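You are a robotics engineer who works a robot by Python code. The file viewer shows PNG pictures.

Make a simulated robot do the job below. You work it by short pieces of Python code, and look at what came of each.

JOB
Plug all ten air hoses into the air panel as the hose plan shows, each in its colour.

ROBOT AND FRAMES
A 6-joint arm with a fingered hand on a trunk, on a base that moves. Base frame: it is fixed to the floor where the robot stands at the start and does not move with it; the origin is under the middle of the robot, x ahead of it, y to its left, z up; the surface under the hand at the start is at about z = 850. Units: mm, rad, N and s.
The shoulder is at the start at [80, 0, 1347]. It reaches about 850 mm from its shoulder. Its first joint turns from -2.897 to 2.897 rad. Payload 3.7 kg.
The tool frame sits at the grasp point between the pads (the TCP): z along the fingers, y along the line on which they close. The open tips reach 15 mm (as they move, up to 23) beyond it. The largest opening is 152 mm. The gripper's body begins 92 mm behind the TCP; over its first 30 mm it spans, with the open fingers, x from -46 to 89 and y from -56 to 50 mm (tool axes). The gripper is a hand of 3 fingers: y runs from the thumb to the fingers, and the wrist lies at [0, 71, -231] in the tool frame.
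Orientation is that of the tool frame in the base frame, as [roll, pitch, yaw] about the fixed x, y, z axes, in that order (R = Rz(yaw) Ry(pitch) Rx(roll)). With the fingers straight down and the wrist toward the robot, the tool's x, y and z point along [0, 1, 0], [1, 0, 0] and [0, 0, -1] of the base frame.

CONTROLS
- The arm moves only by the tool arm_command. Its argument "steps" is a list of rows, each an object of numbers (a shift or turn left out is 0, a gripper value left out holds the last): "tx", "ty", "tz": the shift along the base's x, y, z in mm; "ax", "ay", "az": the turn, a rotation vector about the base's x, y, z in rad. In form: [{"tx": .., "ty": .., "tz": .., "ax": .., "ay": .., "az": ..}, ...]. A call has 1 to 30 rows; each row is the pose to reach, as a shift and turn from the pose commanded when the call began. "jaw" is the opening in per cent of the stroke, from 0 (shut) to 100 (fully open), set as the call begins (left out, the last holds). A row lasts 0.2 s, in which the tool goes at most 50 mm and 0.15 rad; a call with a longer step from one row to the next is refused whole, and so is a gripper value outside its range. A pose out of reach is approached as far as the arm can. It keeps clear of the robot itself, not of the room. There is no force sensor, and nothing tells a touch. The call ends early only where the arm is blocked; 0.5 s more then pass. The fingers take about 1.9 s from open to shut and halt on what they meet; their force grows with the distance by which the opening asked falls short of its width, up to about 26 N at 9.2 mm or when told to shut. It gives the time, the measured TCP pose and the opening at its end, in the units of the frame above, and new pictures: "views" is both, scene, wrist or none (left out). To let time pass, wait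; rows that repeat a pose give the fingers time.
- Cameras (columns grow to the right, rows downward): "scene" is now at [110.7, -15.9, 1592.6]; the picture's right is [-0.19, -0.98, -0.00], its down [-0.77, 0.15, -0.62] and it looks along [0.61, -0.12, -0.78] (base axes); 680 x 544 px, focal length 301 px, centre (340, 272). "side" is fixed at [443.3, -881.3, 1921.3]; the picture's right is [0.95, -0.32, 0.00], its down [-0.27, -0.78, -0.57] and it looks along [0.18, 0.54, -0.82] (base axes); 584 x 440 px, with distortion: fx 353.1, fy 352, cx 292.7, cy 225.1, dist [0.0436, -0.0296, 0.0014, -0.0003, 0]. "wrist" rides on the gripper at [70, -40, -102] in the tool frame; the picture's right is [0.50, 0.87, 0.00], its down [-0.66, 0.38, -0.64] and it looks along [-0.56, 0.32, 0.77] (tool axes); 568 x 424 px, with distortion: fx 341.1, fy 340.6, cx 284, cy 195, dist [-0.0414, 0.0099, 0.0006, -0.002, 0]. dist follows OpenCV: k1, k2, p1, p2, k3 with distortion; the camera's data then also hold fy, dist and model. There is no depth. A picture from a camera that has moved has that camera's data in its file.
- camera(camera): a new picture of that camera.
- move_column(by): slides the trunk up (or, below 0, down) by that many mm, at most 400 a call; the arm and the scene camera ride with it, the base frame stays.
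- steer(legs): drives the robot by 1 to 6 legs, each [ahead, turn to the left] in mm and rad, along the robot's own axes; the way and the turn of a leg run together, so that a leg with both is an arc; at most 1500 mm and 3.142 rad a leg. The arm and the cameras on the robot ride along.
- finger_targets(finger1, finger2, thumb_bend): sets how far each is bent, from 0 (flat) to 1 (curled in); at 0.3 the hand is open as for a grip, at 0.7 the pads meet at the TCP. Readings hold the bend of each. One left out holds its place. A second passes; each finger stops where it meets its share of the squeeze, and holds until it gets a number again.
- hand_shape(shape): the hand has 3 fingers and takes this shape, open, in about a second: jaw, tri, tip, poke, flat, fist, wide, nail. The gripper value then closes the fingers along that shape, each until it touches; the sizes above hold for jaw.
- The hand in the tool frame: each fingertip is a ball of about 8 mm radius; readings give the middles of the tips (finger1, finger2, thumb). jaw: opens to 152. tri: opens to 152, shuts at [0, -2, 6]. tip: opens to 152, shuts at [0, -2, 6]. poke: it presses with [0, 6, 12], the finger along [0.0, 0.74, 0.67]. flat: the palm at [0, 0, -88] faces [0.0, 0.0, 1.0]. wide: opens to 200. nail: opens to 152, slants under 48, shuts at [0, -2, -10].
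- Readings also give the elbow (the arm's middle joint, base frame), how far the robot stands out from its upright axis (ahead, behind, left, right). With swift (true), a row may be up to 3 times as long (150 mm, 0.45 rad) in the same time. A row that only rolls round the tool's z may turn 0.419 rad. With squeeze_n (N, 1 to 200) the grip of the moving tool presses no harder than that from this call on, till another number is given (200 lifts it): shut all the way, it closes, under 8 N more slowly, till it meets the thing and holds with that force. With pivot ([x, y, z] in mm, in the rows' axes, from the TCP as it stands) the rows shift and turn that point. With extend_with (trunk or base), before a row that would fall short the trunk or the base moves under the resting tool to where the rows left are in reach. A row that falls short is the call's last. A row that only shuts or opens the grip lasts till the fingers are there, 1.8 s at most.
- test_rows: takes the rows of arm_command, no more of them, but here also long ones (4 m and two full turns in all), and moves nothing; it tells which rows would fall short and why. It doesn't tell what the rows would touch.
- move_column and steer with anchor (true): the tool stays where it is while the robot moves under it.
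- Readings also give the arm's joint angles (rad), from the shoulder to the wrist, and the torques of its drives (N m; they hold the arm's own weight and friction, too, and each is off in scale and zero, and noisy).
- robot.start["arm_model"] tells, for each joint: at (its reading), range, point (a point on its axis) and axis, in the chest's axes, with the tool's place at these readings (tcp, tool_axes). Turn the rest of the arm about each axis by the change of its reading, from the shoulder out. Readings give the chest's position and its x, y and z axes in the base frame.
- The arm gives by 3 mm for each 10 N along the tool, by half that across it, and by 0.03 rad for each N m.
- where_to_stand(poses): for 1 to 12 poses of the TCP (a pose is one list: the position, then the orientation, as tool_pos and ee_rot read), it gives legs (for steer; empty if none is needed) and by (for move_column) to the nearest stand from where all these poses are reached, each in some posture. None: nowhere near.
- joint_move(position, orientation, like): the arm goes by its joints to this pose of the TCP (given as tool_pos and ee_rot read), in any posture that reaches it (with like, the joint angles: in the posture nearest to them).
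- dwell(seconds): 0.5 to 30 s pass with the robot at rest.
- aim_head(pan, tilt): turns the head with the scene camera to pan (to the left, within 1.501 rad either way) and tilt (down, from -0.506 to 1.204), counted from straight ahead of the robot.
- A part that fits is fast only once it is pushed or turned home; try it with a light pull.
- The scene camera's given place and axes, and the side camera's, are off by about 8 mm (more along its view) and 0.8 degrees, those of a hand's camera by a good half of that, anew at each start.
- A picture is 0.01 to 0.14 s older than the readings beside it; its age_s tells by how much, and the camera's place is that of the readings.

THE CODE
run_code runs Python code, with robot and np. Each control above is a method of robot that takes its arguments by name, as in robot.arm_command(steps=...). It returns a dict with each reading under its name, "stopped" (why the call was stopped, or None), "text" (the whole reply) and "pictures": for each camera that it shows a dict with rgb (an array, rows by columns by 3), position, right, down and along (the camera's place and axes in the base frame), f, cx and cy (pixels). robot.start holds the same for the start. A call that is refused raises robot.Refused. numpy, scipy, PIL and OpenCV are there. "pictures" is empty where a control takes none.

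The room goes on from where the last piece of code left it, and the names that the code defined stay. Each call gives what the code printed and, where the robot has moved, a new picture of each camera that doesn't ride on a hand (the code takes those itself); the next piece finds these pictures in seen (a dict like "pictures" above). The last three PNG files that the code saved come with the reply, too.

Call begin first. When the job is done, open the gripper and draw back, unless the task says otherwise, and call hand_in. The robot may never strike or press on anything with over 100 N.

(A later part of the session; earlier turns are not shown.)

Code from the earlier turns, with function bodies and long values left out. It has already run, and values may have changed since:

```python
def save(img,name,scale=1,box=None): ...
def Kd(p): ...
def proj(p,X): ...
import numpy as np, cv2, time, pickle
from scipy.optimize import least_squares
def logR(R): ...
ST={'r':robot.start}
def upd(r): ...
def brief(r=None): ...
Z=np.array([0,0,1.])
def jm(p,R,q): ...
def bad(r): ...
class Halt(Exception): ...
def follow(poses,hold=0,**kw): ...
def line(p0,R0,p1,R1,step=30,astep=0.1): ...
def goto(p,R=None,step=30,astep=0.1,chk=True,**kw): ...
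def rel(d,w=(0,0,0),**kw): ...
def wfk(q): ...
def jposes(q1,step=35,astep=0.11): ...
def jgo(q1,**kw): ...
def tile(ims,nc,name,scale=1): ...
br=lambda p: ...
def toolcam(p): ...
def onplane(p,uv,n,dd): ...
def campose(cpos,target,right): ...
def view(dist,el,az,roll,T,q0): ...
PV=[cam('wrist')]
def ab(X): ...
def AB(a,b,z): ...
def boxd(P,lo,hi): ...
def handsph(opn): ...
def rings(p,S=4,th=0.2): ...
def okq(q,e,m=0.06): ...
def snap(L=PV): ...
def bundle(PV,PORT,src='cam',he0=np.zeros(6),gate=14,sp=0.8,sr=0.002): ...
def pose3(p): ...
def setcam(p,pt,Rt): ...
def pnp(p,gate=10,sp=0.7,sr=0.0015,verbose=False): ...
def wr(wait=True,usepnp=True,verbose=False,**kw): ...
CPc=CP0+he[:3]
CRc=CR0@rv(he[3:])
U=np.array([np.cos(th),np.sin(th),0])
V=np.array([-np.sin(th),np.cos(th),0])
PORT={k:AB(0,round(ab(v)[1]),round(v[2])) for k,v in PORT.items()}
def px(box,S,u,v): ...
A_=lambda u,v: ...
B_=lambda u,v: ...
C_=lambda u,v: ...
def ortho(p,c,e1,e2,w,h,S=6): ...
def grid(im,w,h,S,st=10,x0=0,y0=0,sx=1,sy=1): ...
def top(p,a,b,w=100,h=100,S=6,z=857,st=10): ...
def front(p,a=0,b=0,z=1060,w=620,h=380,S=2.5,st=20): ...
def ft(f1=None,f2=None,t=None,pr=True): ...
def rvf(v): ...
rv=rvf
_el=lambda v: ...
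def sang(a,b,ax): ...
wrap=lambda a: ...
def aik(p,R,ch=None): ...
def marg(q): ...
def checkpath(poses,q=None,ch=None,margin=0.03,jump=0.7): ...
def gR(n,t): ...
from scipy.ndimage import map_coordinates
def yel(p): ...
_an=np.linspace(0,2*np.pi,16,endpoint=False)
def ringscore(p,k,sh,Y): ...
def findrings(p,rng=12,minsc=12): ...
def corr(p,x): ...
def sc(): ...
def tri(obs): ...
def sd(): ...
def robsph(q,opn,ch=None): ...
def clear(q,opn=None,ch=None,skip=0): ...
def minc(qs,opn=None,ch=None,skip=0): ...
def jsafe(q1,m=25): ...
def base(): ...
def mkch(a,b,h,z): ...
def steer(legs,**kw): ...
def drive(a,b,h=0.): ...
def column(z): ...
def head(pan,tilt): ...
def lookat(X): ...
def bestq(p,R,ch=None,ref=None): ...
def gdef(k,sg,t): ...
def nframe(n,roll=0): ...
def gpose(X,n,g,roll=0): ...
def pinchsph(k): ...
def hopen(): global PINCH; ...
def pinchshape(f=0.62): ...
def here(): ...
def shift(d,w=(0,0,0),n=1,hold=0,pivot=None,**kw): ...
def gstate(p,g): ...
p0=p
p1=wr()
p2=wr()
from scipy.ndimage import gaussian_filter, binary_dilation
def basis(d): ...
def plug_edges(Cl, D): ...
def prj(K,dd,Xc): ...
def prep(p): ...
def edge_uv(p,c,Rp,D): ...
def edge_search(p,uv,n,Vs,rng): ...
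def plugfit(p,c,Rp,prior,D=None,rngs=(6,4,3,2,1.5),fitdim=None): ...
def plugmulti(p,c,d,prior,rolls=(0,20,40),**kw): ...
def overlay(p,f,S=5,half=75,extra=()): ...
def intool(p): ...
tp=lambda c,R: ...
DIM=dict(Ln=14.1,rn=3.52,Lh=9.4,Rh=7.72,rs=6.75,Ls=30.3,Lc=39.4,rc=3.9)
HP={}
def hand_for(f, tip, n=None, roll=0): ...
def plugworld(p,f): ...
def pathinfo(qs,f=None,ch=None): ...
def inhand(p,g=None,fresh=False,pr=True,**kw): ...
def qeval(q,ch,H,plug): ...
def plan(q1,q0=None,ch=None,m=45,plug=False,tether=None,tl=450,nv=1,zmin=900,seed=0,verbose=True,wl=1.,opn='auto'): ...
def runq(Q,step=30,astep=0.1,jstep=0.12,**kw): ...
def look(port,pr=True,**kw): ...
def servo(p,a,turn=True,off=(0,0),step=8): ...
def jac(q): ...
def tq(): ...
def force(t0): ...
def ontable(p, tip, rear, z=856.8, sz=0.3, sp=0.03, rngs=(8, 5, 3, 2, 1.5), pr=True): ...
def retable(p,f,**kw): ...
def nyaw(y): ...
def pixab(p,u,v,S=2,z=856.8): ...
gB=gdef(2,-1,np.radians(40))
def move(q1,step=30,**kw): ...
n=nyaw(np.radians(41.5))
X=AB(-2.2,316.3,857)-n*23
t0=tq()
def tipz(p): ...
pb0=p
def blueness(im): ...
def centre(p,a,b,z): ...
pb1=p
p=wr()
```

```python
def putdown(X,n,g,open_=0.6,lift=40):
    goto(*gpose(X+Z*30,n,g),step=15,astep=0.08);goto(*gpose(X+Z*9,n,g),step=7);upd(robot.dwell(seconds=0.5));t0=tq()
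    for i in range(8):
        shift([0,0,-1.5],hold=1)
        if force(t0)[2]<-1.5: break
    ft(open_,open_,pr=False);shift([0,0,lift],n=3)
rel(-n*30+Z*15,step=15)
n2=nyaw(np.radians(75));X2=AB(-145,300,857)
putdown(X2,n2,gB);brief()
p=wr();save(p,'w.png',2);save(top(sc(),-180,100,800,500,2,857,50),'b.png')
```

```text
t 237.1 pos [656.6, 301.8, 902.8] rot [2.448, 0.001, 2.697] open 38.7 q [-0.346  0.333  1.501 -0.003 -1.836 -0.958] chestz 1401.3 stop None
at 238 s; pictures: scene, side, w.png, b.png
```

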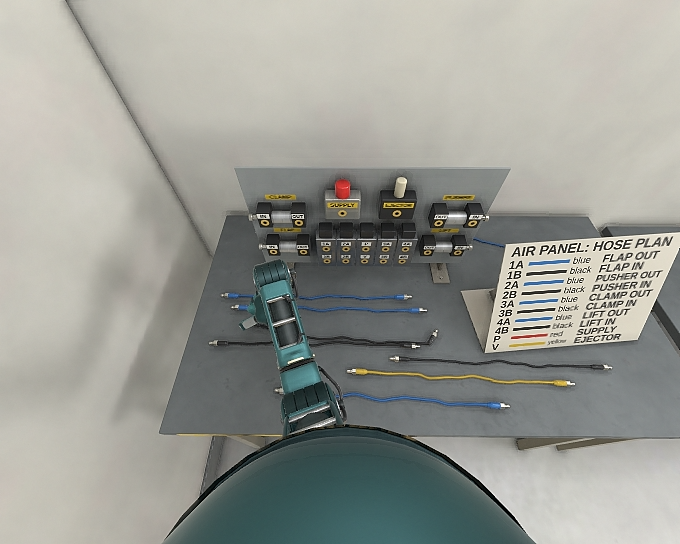

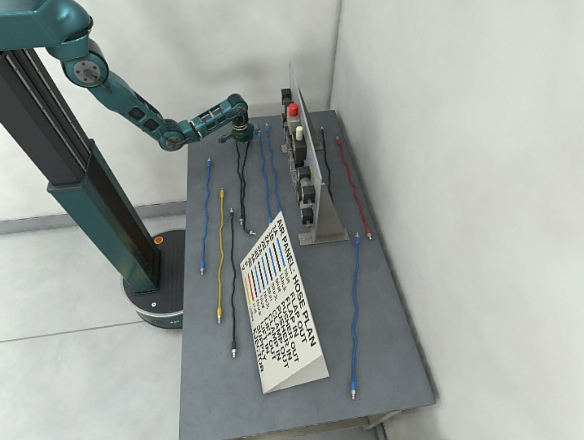

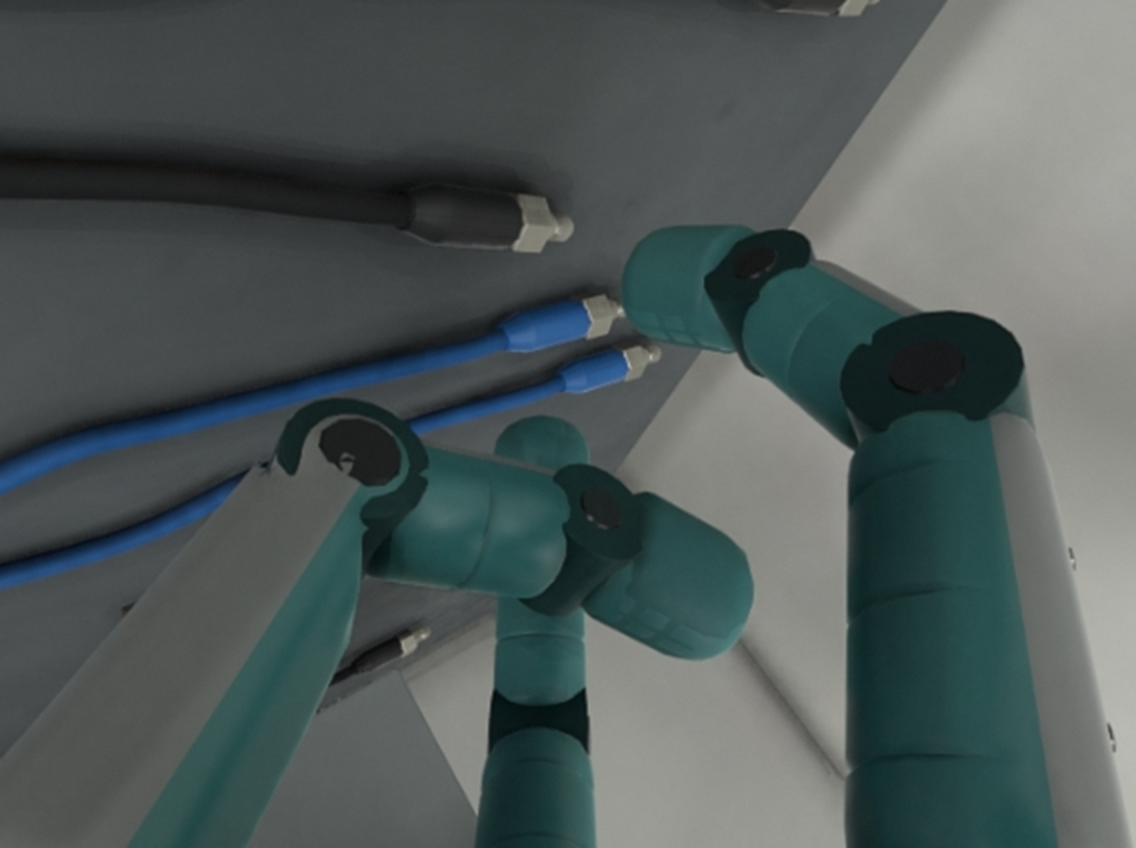

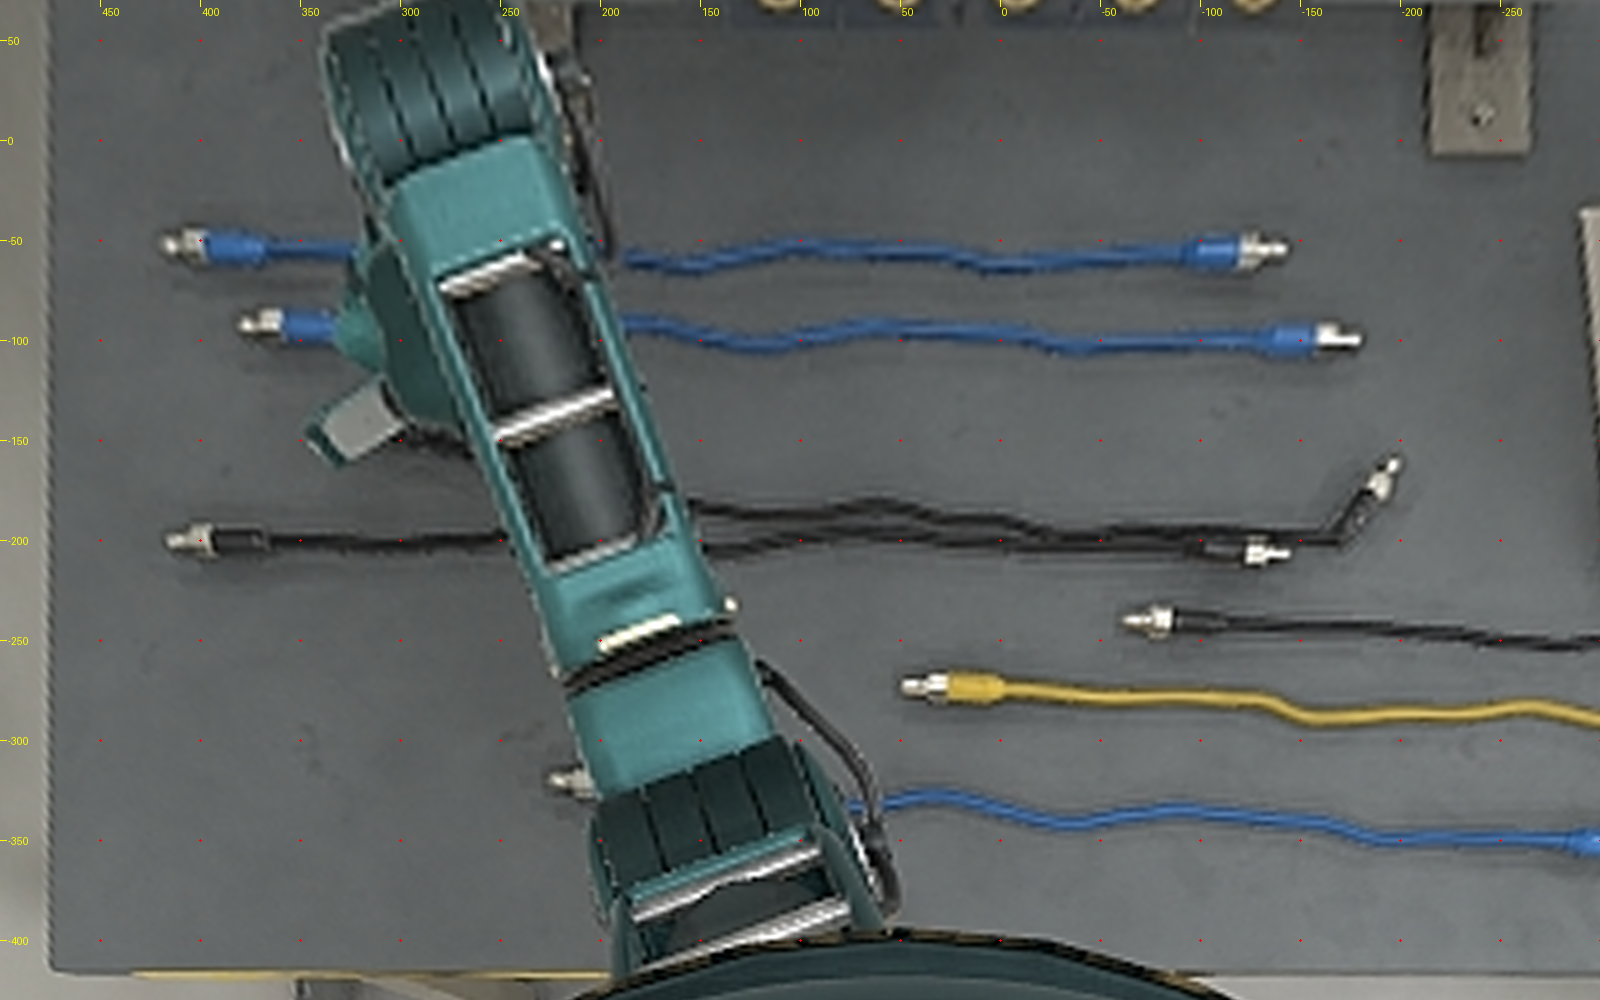

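```python
ft_=ontable(p,pixab(p,574,227),pixab(p,408,213),rngs=(5,3,2,1.5));o1=ft_['ov']
gA=gdef(2,1,np.radians(48));n=nyaw(ft_['yaw']);X=ft_['c']-n*23
q=bestq(*gpose(X+Z*110,n,gA));print(q,bestq(*gpose(X,n,gA)))
shift([0,0,30],n=2)
move(q,m=40);pinchshape(0.61)
goto(*gpose(X+Z*16,n,gA),step=25);p=wr();ft_=retable(p,ft_);tile([o1,ft_['ov']],2,'a.png');brief()
```

```text
table plug c [-138.4  322.7  856.7] yaw 73.5 pitch 2.3 score 0.56 n 70
[-0.085  0.143  1.598  1.467 -1.203  1.767] [-0.085  0.211  1.077  1.646 -1.196  1.281]
plan ok True min clr 72 len 64 zmax 967 
[[22.1, 13.5, 6.2], [-21.5, 13.6, 5.5], [-0.4, 28.8, -39.9]]
table plug c [-140.6  322.4  856.8] yaw 74.6 pitch 0.3 score 0.84 n 62
t 254.4 pos [660.9, 311.5, 884.2] rot [-2.299, -0.003, -0.474] open 38.3 q [-0.079  0.185  1.178  1.62  -1.199  1.358] chestz 1401.3 stop None
at 254 s; pictures: scene, side, a.png
```

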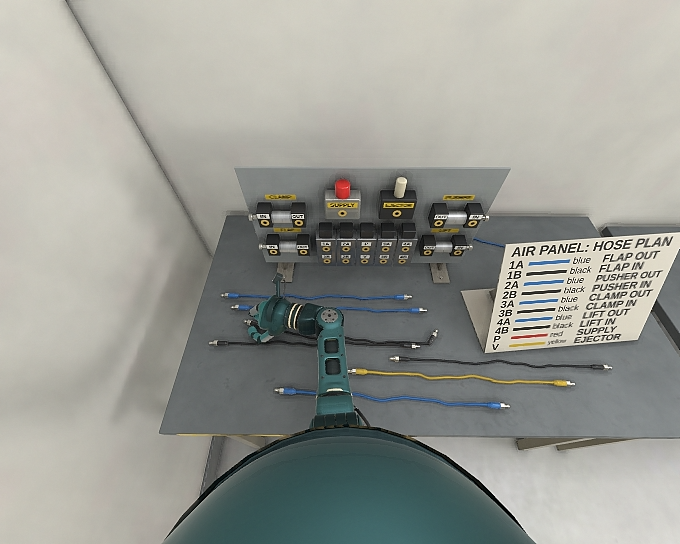

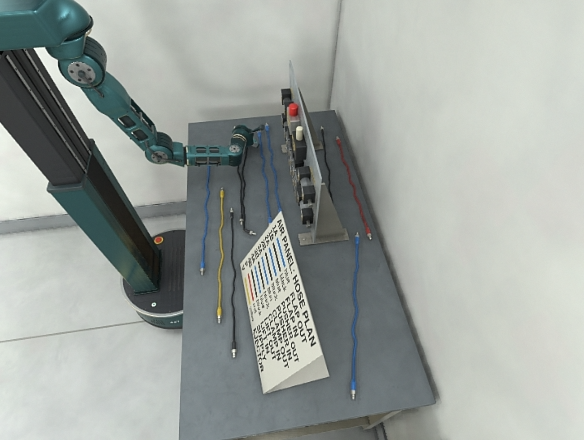

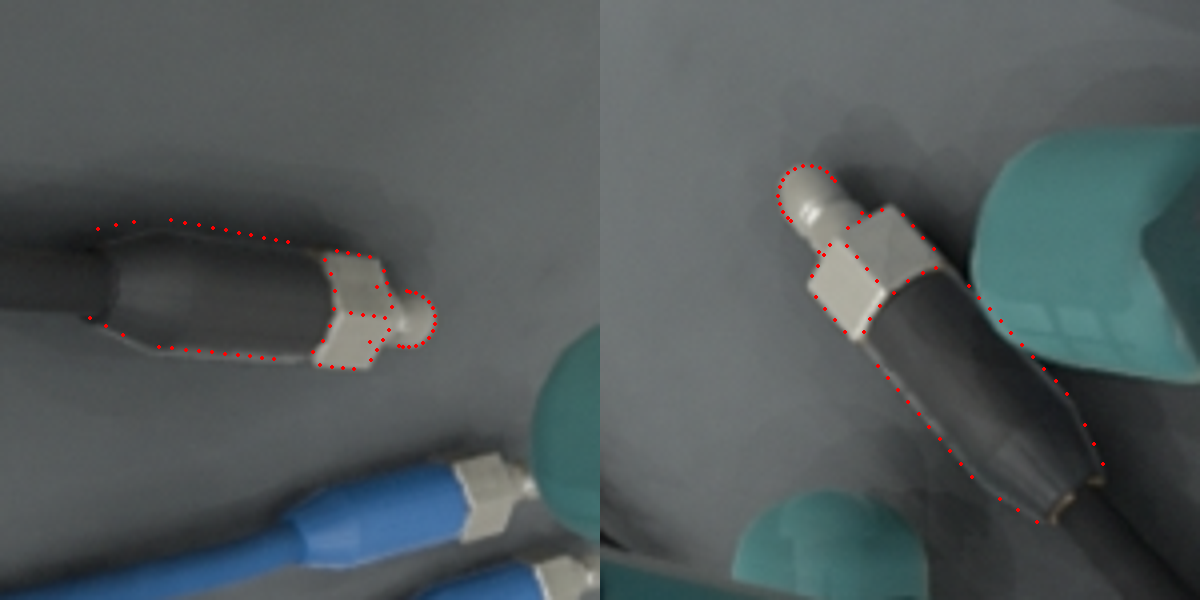

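```python
n=nyaw(ft_['yaw']);X=ft_['c']-n*23
goto(*gpose(X+Z*8.5,n,gA),step=5);ft(0.635,0.635,pr=False);p=wr();t0=tq();print(gstate(p,gA)[0],ab(X),tipz(p),ST['r']['fingertips'][:2])
for i in range(10):
    shift([0,0,-1.5],hold=1);p=wr(False);F=force(t0);print(gstate(p,gA)[0],tipz(p),F,ST['r']['fingertips'][:2])
    if F[2]<-5.5: break
pa0=p
ft(0.8,0.8);p=wr();print(gstate(p,gA)[0],tipz(p),force(t0));f=inhand(p,fresh=True);o1=f['ov']
tile([pa0['rgb'][70:290,170:420],p['rgb'][70:290,170:420]],2,'w.png',3.5)
```

```text
[-147.645  300.814  864.567] [-146.701  300.178  856.79 ] [862.073 863.526] [[18.5, 11.4, 5.9], [-18.6, 10.0, 5.6]]
[-147.596  300.779  863.064] [860.574 862.02 ] [0.109 0.134 0.008] [[18.5, 11.4, 5.9], [-18.6, 10.0, 5.6]]
[-147.286  300.626  861.361] [858.876 860.309] [0.043 0.11  0.082] [[18.5, 11.4, 5.9], [-18.6, 10.0, 5.6]]
[-147.121  300.164  860.633] [858.173 858.447] [-0.783  0.105 -1.29 ] [[18.1, 10.6, 6.8], [-17.4, 11.3, 5.8]]
[-147.253  300.959  860.249] [858.452 858.23 ] [ 0.018 -1.055 -4.38 ] [[18.2, 10.6, 5.8], [-18.8, 10.9, 6.0]]
[-146.683  300.903  859.906] [859.268 858.634] [ 0.859  1.391 -4.903] [[17.8, 10.0, 4.7], [-17.0, 10.9, 4.9]]
[-147.154  300.265  859.27 ] [858.71  857.908] [-0.642  0.705 -7.033] [[16.9, 10.1, 4.6], [-17.0, 10.9, 4.9]]
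{'finger1': 0.8, 'finger2': 0.8} bend [0.69, 0.67, 1.0] tips [[11.0, 6.2, 3.7], [-13.9, 7.0, 4.2], [-0.2, 29.4, -41.4]] open 37.0
[-147.255  301.196  857.785] [860.652 859.909] [ 0.094  1.199 -4.427]
inhand c [-2.4 -6.7 23.4] ahead 23.3 pitch 0.2 yaw -1.2 offx -0.4 offup -3.2 rs 6.06 score 0.66 [0.63, 0.65, 0.73, 0.61]
at 263 s; pictures: scene, side, w.png
```

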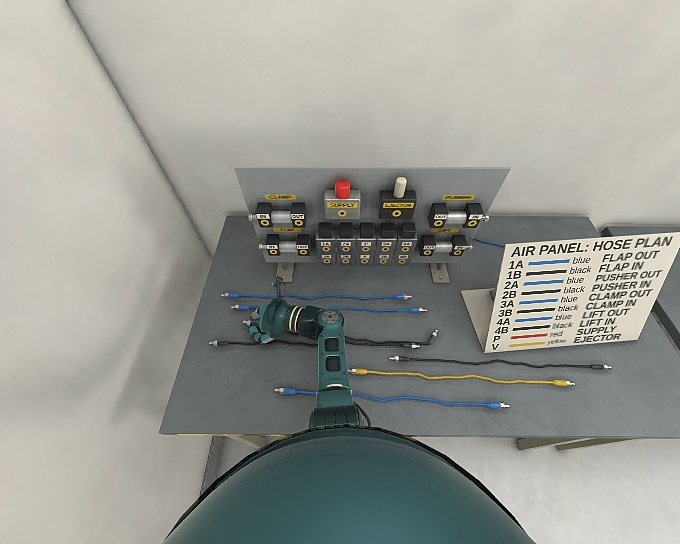

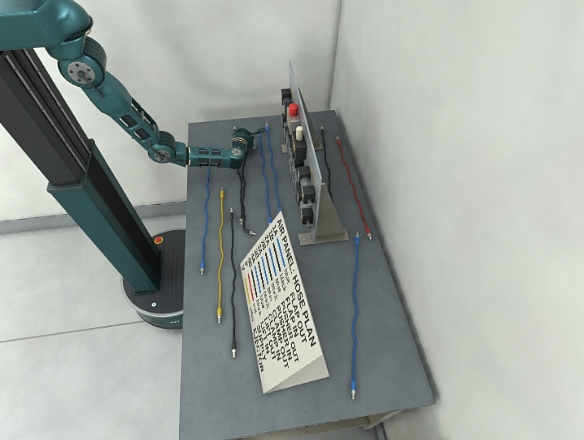

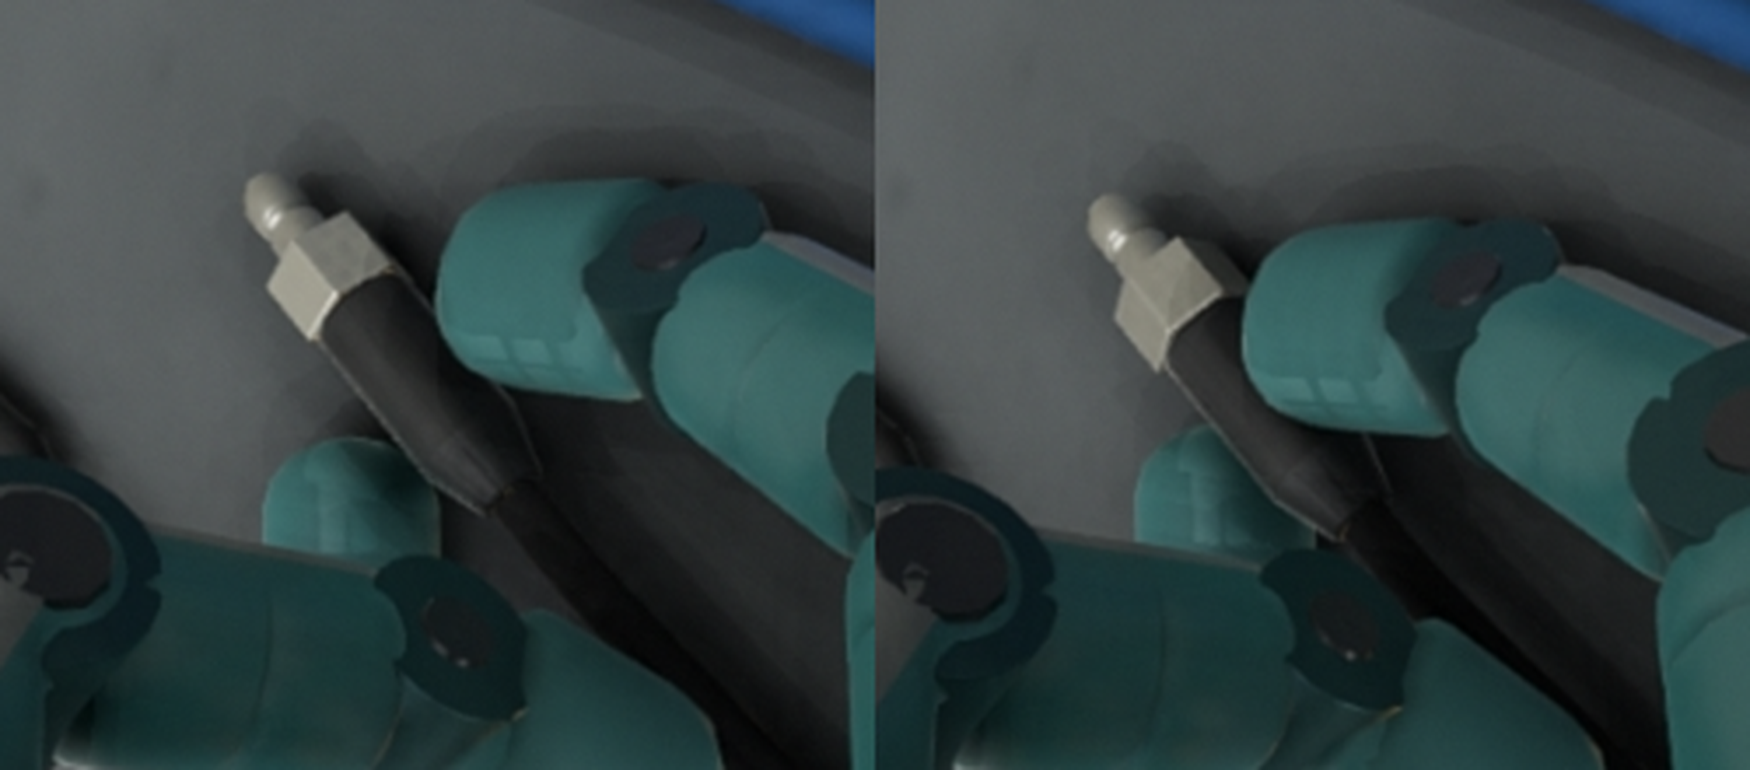

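```python
ovs=[]
for i in range(6):
    shift([0,0,-2],hold=1);p=wr(False);F=force(t0);print(gstate(p,gA)[0],tipz(p),F,ST['r']['fingertips'][:2]);f=inhand(p);ovs.append(p['rgb'][90:250,200:400])
    if F[2]<-14: break
tile(ovs,3,'w.png',3)
```

```text
[-147.238  301.554  857.32 ] [860.179 859.451] [ 1.68   1.871 -6.99 ] [[11.0, 6.2, 3.7], [-13.9, 7.0, 4.2]]
inhand c [-2.5 -6.5 23.5] ahead 23.3 pitch 0.4 yaw -1.8 offx -0.3 offup -3.5 rs 6.19 score 0.66 [0.6, 0.64, 0.7, 0.75]
[-147.659  301.421  857.313] [860.17  859.445] [ 1.959  0.347 -8.919] [[11.0, 6.2, 3.7], [-13.9, 7.0, 4.2]]
inhand c [-2.4 -6.6 23.6] ahead 23.4 pitch 0.8 yaw -1.4 offx -0.4 offup -3.7 rs 6.16 score 0.66 [0.63, 0.68, 0.7, 0.53]
[-147.411  301.285  856.349] [859.172 857.542] [  2.546  -0.493 -12.813] [[11.0, 6.2, 3.7], [-12.7, 8.2, 4.3]]
inhand c [-2.2 -6.6 23.4] ahead 23.6 pitch 0.1 yaw -1.9 offx -0.6 offup -2.8 rs 6.11 score 0.68 [0.64, 0.68, 0.76, 0.56]
[-147.841  301.505  856.08 ] [858.246 859.236] [  3.571  -0.609 -16.06 ] [[11.6, 6.9, 3.9], [-12.8, 6.8, 2.9]]
inhand c [-2.  -6.7 22.7] ahead 23.4 pitch 0.6 yaw -1.8 offx -0.6 offup -3.1 rs 6.25 score 0.67 [0.62, 0.66, 0.69, 0.78]
at 267 s; pictures: scene, side, w.png
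```

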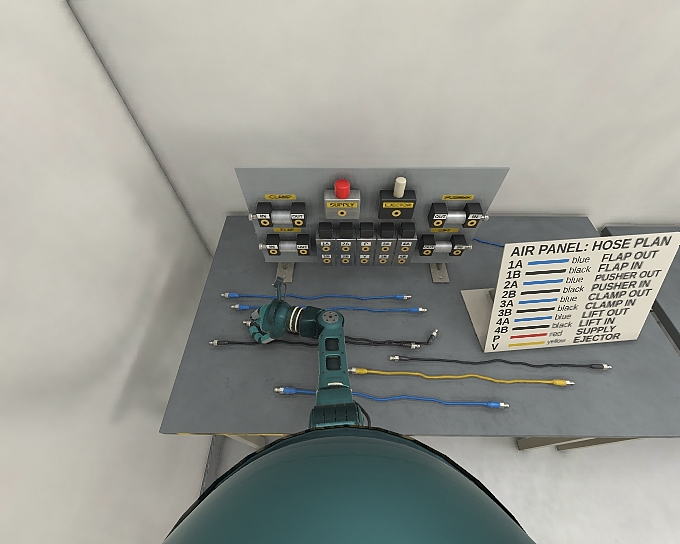

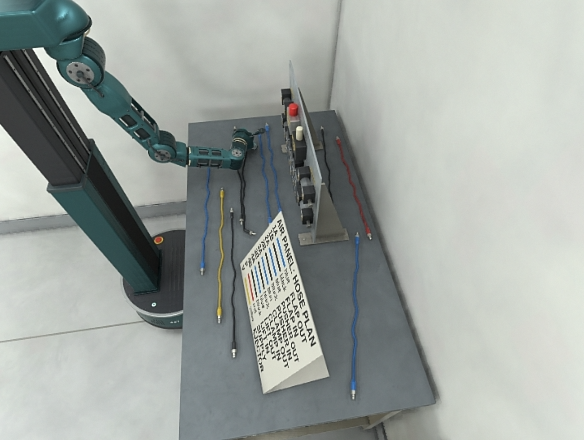

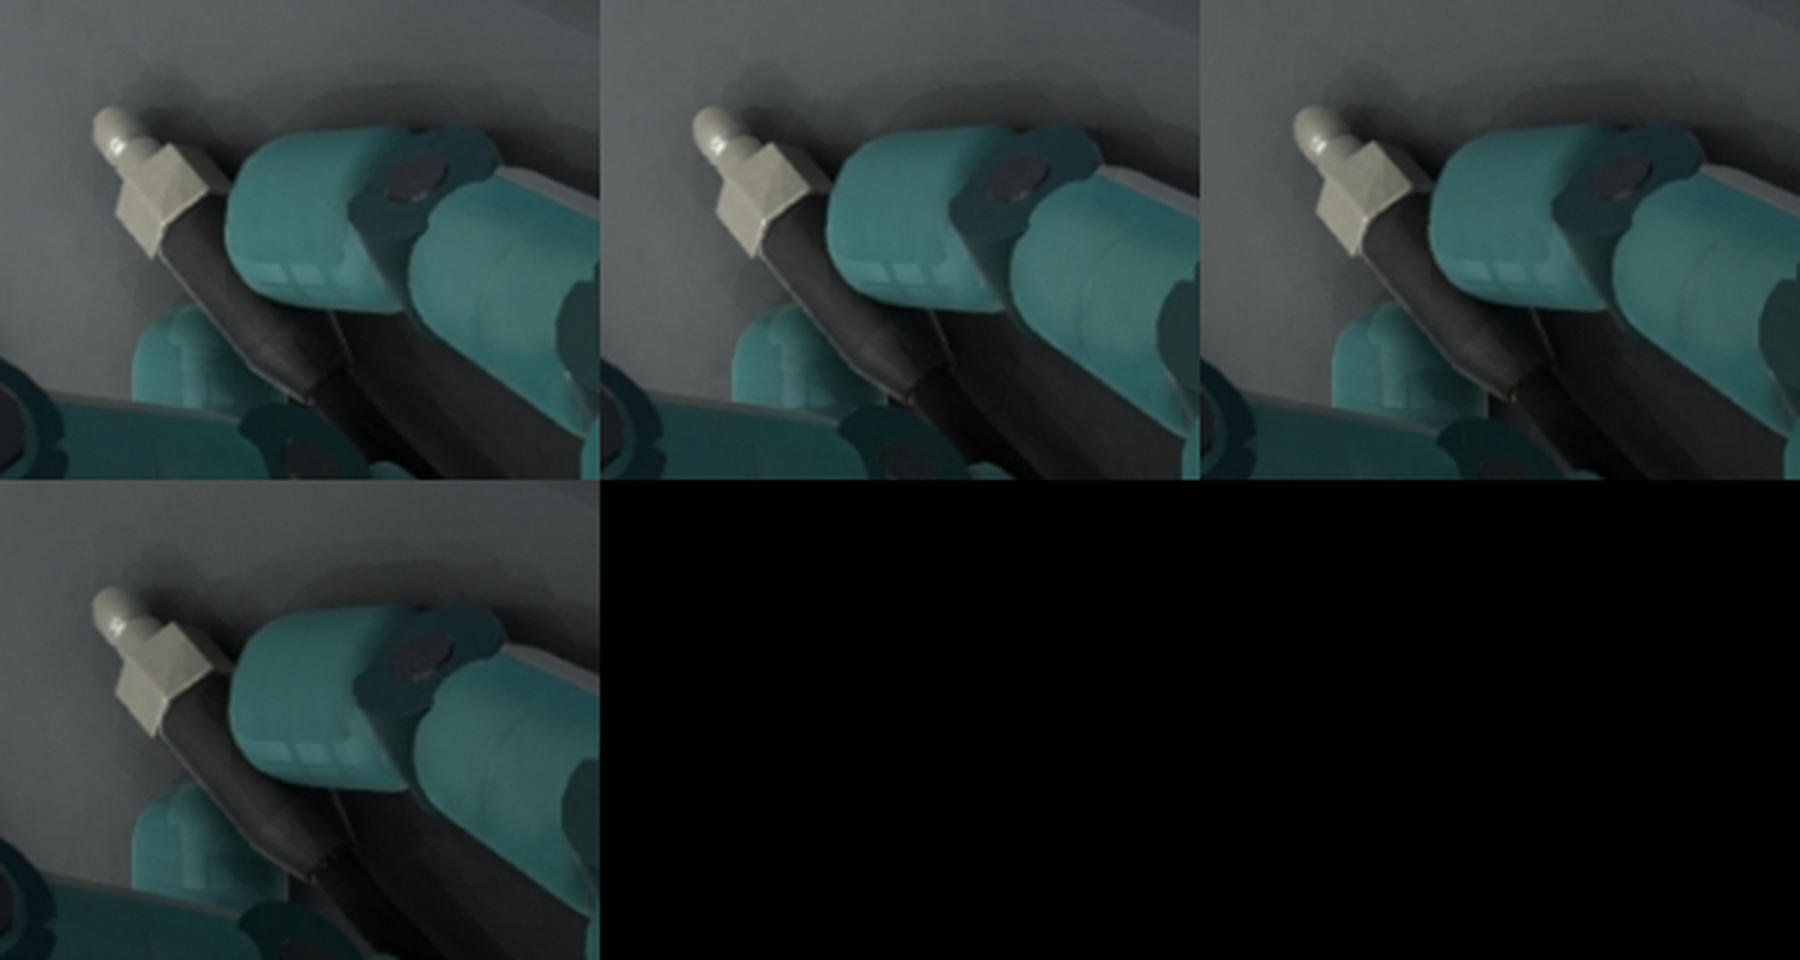

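```python
ft(0.645,0.645);p=wr();print(gstate(p,gA)[0],tipz(p),force(t0));im1=p['rgb'][90:250,200:400]
ft(0.8,0.8);p=wr();print(gstate(p,gA)[0],tipz(p),force(t0));f=inhand(p);im2=p['rgb'][90:250,200:400]
shift([0,0,14],n=5);p=wr();print(tipz(p),force(t0),ST['r']['fingertips']);f=inhand(p);im3=p['rgb'][90:250,200:400]
tile([im1,im2,im3],3,'w.png',3);save(f['ov'],'a.png')
```

```text
{'finger1': 0.645, 'finger2': 0.645} bend [0.67, 0.67, 1.0] tips [[16.2, 9.8, 0.1], [-16.3, 8.3, -0.6], [-0.7, 28.3, -41.7]] open 34.0
[-146.912  300.316  856.371] [858.639 859.298] [  0.367  -0.653 -15.324]
{'finger1': 0.8, 'finger2': 0.8} bend [0.69, 0.69, 1.0] tips [[11.1, 7.1, 2.2], [-12.3, 7.4, 1.8], [0.4, 26.9, -42.8]] open 35.9
[-147.181  299.124  855.681] [858.967 858.975] [  1.126   3.444 -13.767]
inhand c [-1.  -6.5 22.1] ahead 24.2 pitch -0.3 yaw -0.7 offx -0.1 offup -3.1 rs 6.07 score 0.71 [0.61, 0.84, 0.69, 0.58]
[861.906 862.423] [ 0.069 -0.131  0.232] [[11.9, 6.8, 6.2], [-12.1, 6.7, 5.7], [-0.3, 27.4, -42.5]]
inhand c [-1.  -5.2 28.1] ahead 24.8 pitch -4.2 yaw -2.2 offx 0.0 offup -4.2 rs 5.98 score 0.78 [0.68, 0.87, 0.82, 0.64]
at 272 s; pictures: scene, side, w.png, a.png
```

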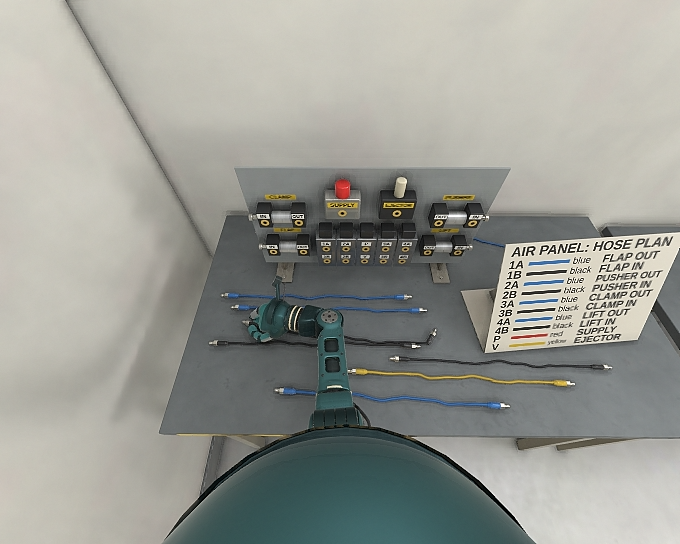

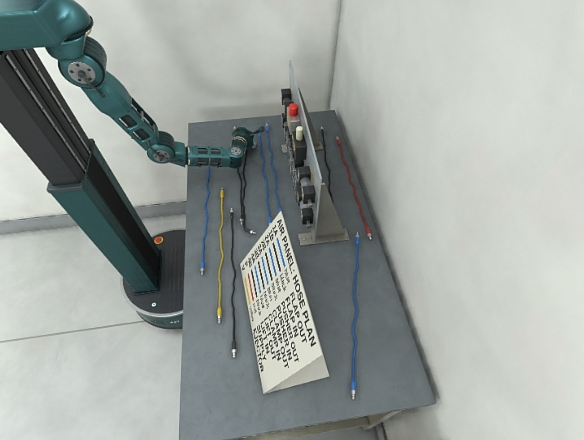

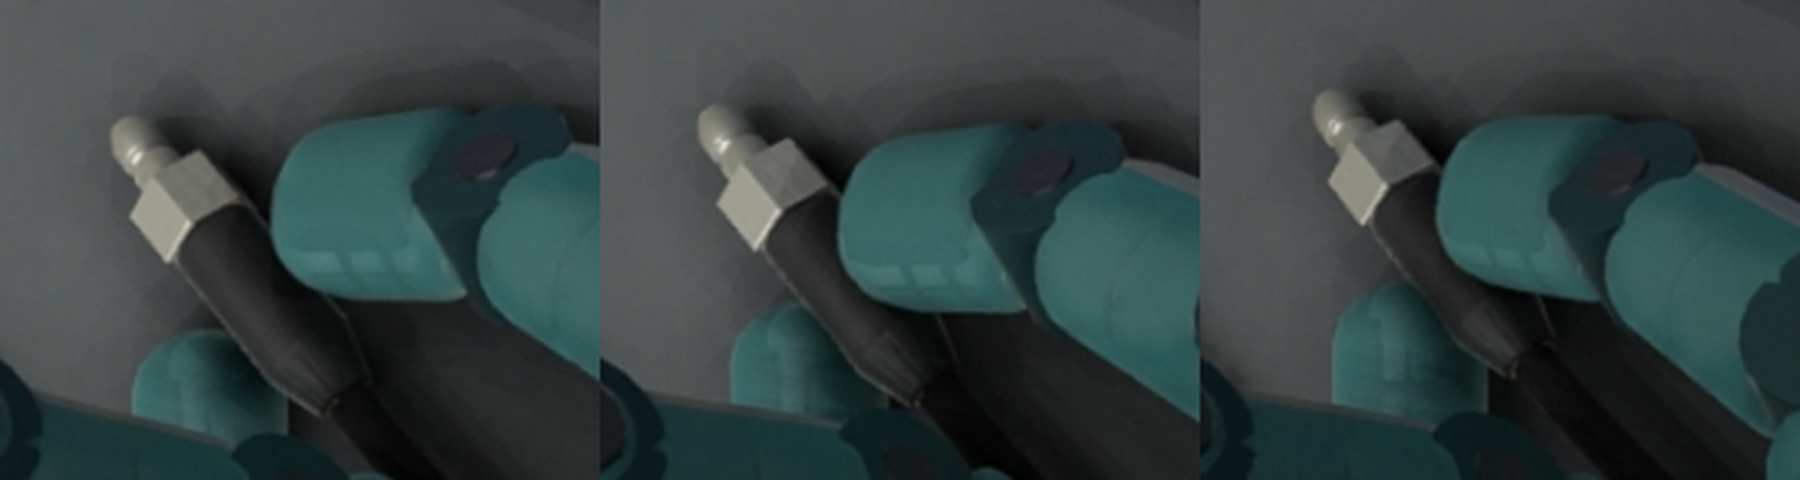

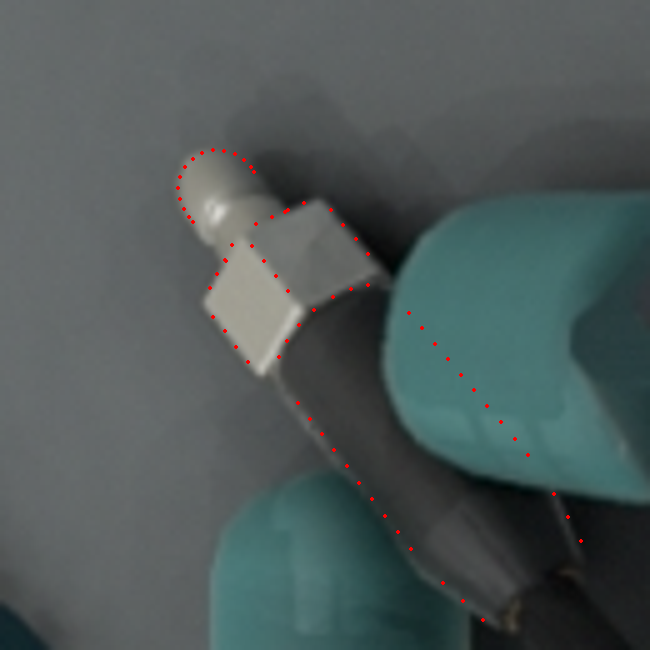

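```python
lib15=r'''
USED=set();RR_=9.8
_a2=np.linspace(0,2*np.pi,40,endpoint=False)
def ringfit(p,mask=None,sp=0.6,sr=0.0015,rngs=(5,2.5,1.5)):
    prep(p);im=gaussian_filter(p['rgb'].astype(np.float32),(0.5,0.5,0));K,dd=Kd(p)
    Y=(im[...,0]*0.6+im[...,1]*0.4-im[...,2]);Lm=im@np.array([.3,.59,.11],np.float32)
    bad_=p['teal'] if mask is None else p['teal']|mask
    C=np.cos(_a2)[:,None]*V+np.sin(_a2)[:,None]*Z
    ks=[k for k in PORT if ((PORT[k]-p['position'])@p['along'])/np.linalg.norm(PORT[k]-p['position'])>0.65 and np.linalg.norm(PORT[k]-p['position'])<330]
    if not ks: p['nr']=0;return p
    X=np.vstack([PORT[k]+RR_*C for k in ks]);Xo=np.vstack([PORT[k]+(RR_+.5)*C for k in ks]);Xt=np.vstack([PORT[k]+RR_*(C+0.05*np.cross(U,C)) for k in ks])
    p0,R0=p['tp'],p['tR'];x=np.zeros(6)
    def pr(x,X):
        Rt=rv(x[3:])@R0;return prj(K,dd,(X-(p0+x[:3]+Rt@CPc))@(Rt@CRc))
    for rng in rngs:
        uv=pr(x,X);t=pr(x,Xt)-uv;n=np.stack([-t[:,1],t[:,0]],1);n/=np.linalg.norm(n,axis=1)[:,None];n*=np.sign(((pr(x,Xo)-uv)*n).sum(1))[:,None]
        ts=np.arange(-rng-1.5,rng+1.51,.25);Q=uv[:,None]+ts[None,:,None]*n[:,None];I=map_coordinates(Y,[Q[...,1],Q[...,0]],order=1,mode='nearest')
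        Bd=map_coordinates(bad_.astype(np.float32),[Q[...,1],Q[...,0]],order=0,mode='constant',cval=1)
        Gd=I[:,:-12]-I[:,12:];t_=ts[6:-6];j=Gd.argmax(1);ar=np.arange(len(j));gm=Gd[ar,j]
        hi,lo=I[ar,j],I[ar,j+12];seg=I[ar[:,None],j[:,None]+np.arange(13)];fr=np.clip((seg-lo[:,None])/(hi-lo+1e-6)[:,None],0,1)
        off=ts[j]+(fr.sum(1)-0.5)*.25;ok=(gm>22)&(lo<18)&(Bd[ar[:,None],j[:,None]+np.arange(13)].max(1)==0);tg=uv+off[:,None]*n
        if ok.sum()<10: p['nr']=0;return p
        def f(x):
            e=((pr(x,X[ok])-tg[ok])*n[ok]).sum(1)/(0.3*rng);return np.r_[np.sign(e)*np.sqrt(np.log1p(e*e))*0.7,x[:3]/sp,x[3:]/sr]
        x=least_squares(f,x,x_scale=[1,1,1,.003,.003,.003],max_nfev=10).x
    p['nr']=int(ok.sum());p['dx']=x;p['rres']=np.median(((pr(x,X[ok])-tg[ok])*n[ok]).sum(1))
    return setcam(p,p0+x[:3],rv(x[3:])@R0)
def plugmask(f,grow=3):
    pt=dict(position=CPc,right=CRc[:,0],down=CRc[:,1],along=CRc[:,2],f=341.1,fy=340.6,cx=284.,cy=195.,dist=PV[0]['dist']);m=np.zeros((424,568),np.uint8);B=basis(f['d']);Cc=np.cos(_an)[:,None]*B[:,0]+np.sin(_an)[:,None]*B[:,1]
    for s0,s1,r in((0,DIM['Ln'],3.6),(-DIM['Lc'],0,7.8)):
        uv=proj(pt,np.vstack([f['c']+f['d']*s+r*Cc for s in(s0,s1)]));cv2.fillConvexPoly(m,cv2.convexHull(np.round(uv).astype(np.int32)),1)
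    return binary_dilation(m,iterations=grow)
def track(p,f0,free=1.,hide=0):
    # small motion of the plug in the hand since the fit f0; the nipple is left out when hide
    pt=intool(p);c0,R0=f0['c'],f0['R'];d0=f0['d'];piv=c0-d0*24
    if hide:
        B=basis(d0);Cc=np.cos(_an)[:,None]*B[:,0]+np.sin(_an)[:,None]*B[:,1];m=np.zeros((424,568),np.uint8)
        cv2.fillConvexPoly(m,cv2.convexHull(np.round(proj(pt,np.vstack([c0+d0*s+6*Cc for s in(7,22)]))).astype(np.int32)),1);pt['teal']=pt['teal']|(m>0)
    def prior(c,R):
        d=R[:,2];w=piv-c;s=w@d;w=w-d*s;dr=logR(R0.T@R)
        return np.r_[w[0]/0.25/free,w[1:]/0.5/free,(s+24)/2/free,(d-d0)[0]/0.015/free,(d-d0)[1:]/0.05/free,dr[2]/0.05/free]
    return plugfit(pt,c0,R0,prior,D=f0['D'],rngs=(3,2,1.5))
def look(port,mode='fit',pr=True,wait=True):
    p=wr(wait,usepnp=False)
    if mode=='fit': f=inhand(p,pr=pr)
    else:
        f=track(p,HP['f'],hide=(mode=='hide'));f0=HP['f']
        if pr: print('  moved in hand: axial %.2f pitch %.1f yaw %.1f score %.2f'%((f['c']-f0['c'])@f0['d'],np.degrees((f['d']-f0['d'])@gA['up']),np.degrees((f['d']-f0['d'])[0]),f['score']))
    ringfit(p,plugmask(f));tip,dw=plugworld(p,f);e=ab(tip)-ab(PORT[port]);p['fit']=f;p['e']=e;p['dw']=dw;p['tip']=tip
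    C=np.cos(_an)[:,None]*V+np.sin(_an)[:,None]*Z
    p['ov']=overlay(p,dict(c=p['tp']+p['tR']@f['c'],R=p['tR']@f['R'],d=dw,D=f['D']),5,62,[PORT[port]+RR_*C,PORT[port][None]])
    if pr: print('  tip',e.round(2),'yaw %.1f pitch %.1f'%(np.degrees(dw@V),np.degrees(dw@Z)),'ring pts',p.get('nr'),'dx',p.get('dx',np.zeros(3))[:3].round(1),round(p.get('rres',0),2))
    return p
'''
open('lib15.py','w').write(lib15); exec(lib15)
rel([0,0,70],step=12);p=wr();f=inhand(p)
for z in(1400,1470):
    ch=mkch(*base()[:3],z);print(z,aik(*hand_for(f,PORT['FI']-U*50),ch),aik(*hand_for(f,PORT['FI']+U*14),ch))
q1=[q for q in aik(*hand_for(f,PORT['FI']-U*50)) if q[4]>0][0]
move(q1,plug=True,m=50,step=15);brief()
p=look('FI');save(p['ov'],'a.png')
```

```text
inhand c [-0.6 -6.2 26.7] ahead 24.1 pitch -0.3 yaw -1.1 offx -0.1 offup -4.2 rs 6.72 score 0.72 [0.65, 0.69, 0.89, 0.83]
1400 [array([-0.647,  0.039,  1.848, -1.16 , -0.748, -2.083]), array([-0.647,  0.039,  1.848,  1.981,  0.748,  1.059])] [array([-0.539,  0.192,  1.652, -1.124, -0.636, -2.089]), array([-0.539,  0.192,  1.652,  2.017,  0.636,  1.053])]
1470 [array([-0.647,  0.029,  1.594, -1.458, -0.679, -1.691]), array([-0.647,  0.029,  1.594,  1.683,  0.678,  1.451])] [array([-0.539,  0.19 ,  1.389, -1.503, -0.567, -1.633]), array([-0.539,  0.19 ,  1.389,  1.639,  0.567,  1.509])]
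plan ok True min clr 49 len 164 zmax 998 
t 280.7 pos [707.4, 247.9, 1009.4] rot [-2.296, -0.002, -1.772] open 39.6 q [-0.646  0.045  1.838  1.977  0.74   1.063] chestz 1401.3 stop None
inhand c [-1.7 -7.2 26.9] ahead 24.8 pitch 1.9 yaw -3.3 offx -0.2 offup -4.4 rs 6.00 score 0.62 [0.46, 0.55, 0.88, 0.95]
  tip [-47.34   2.28   2.87] yaw 2.4 pitch 2.4 ring pts 40 dx [-0.3 -0.6  0.4] 0.27
at 281 s; pictures: scene, side, a.png
```

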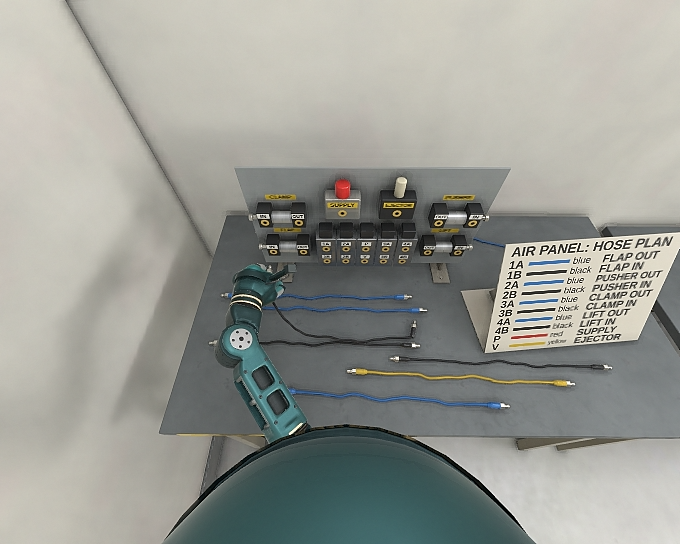

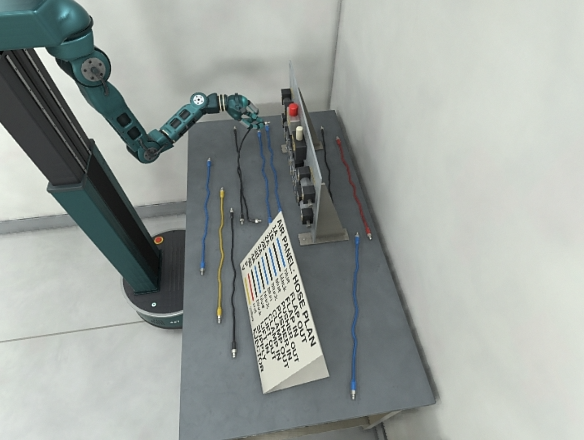

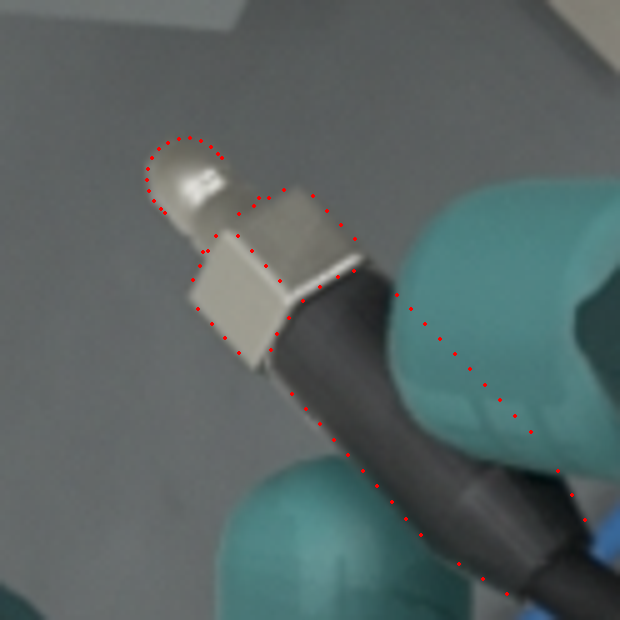

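```python
RR_=9.92
servo(p,-12);p=look('FI');servo(p,-4);p=look('FI');o=[p['ov']];servo(p,-1.5,turn=False);p=look('FI','hide');o.append(p['ov']);t0=tq()
LOG=[]
for i in range(7):
    shift(U*1.0-V*0.5*p['e'][1]*(p['e'][0]<0)-Z*0.5*p['e'][2]*(p['e'][0]<0),hold=1);p=look('FI','hide');F=force(t0);print('  F',F);o.append(p['ov']);LOG.append(p)
    if F[0]>2.5 or (p['fit']['c']-HP['f']['c'])@HP['f']['d']<-1.0: break
tile(o,3,'a.png')
```

```text
inhand c [-1.4 -7.3 26.8] ahead 24.8 pitch 1.8 yaw -3.0 offx -0.0 offup -4.3 rs 5.92 score 0.69 [0.68, 0.53, 0.9, 0.96]
  tip [-11.55  -0.21  -0.9 ] yaw -0.3 pitch -0.1 ring pts 40 dx [-0.3 -0.5  0.6] 0.52
inhand c [-0.9 -7.6 26.2] ahead 24.5 pitch 3.0 yaw -2.0 offx 0.1 offup -4.1 rs 5.96 score 0.63 [0.57, 0.47, 0.91, 0.97]
  tip [-3.93 -0.74  1.18] yaw -1.2 pitch 1.0 ring pts 33 dx [-0.2 -0.4  0.4] 0.61
  moved in hand: axial 0.01 pitch -1.0 yaw -0.5 score 0.60
  tip [-1.75  0.39 -0.44] yaw -0.8 pitch 0.0 ring pts 33 dx [ 0.1 -0.5  0.7] 0.37
  moved in hand: axial 0.00 pitch -1.2 yaw -0.6 score 0.63
  tip [-0.43  0.63 -1.03] yaw -0.7 pitch -0.2 ring pts 33 dx [ 0.  -0.3  0.6] 0.45
  F [0.103 0.018 0.087]
  moved in hand: axial 0.01 pitch -0.5 yaw -0.1 score 0.62
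  tip [ 0.38 -0.43  0.91] yaw -1.1 pitch 0.6 ring pts 32 dx [ 0.4 -0.5  0.8] 0.35
  F [ 0.179  0.158 -0.041]
  moved in hand: axial -0.01 pitch -1.6 yaw -0.8 score 0.69
  tip [ 1.7   0.19 -0.22] yaw -0.5 pitch -0.6 ring pts 33 dx [ 0.1 -0.5  0.7] 0.52
  F [0.285 0.065 0.029]
  moved in hand: axial -0.01 pitch -1.9 yaw -1.1 score 0.71
  tip [ 2.47  0.18 -0.21] yaw -0.2 pitch -0.9 ring pts 32 dx [ 0.1 -0.2  0.7] 0.45
  F [ 0.601  0.093 -0.122]
  moved in hand: axial -0.16 pitch -2.3 yaw -1.2 score 0.70
  tip [ 3.27  0.61 -0.71] yaw -0.0 pitch -1.3 ring pts 28 dx [ 0.  -0.8  0.3] 0.33
  F [0.998 0.062 0.11 ]
  moved in hand: axial -0.27 pitch -2.5 yaw -1.2 score 0.73
  tip [ 3.95  0.45 -1.48] yaw -0.1 pitch -1.5 ring pts 26 dx [ 0.1 -0.5  0.5] 0.45
  F [ 2.605  0.119 -0.219]
at 292 s; pictures: scene, side, a.png
```

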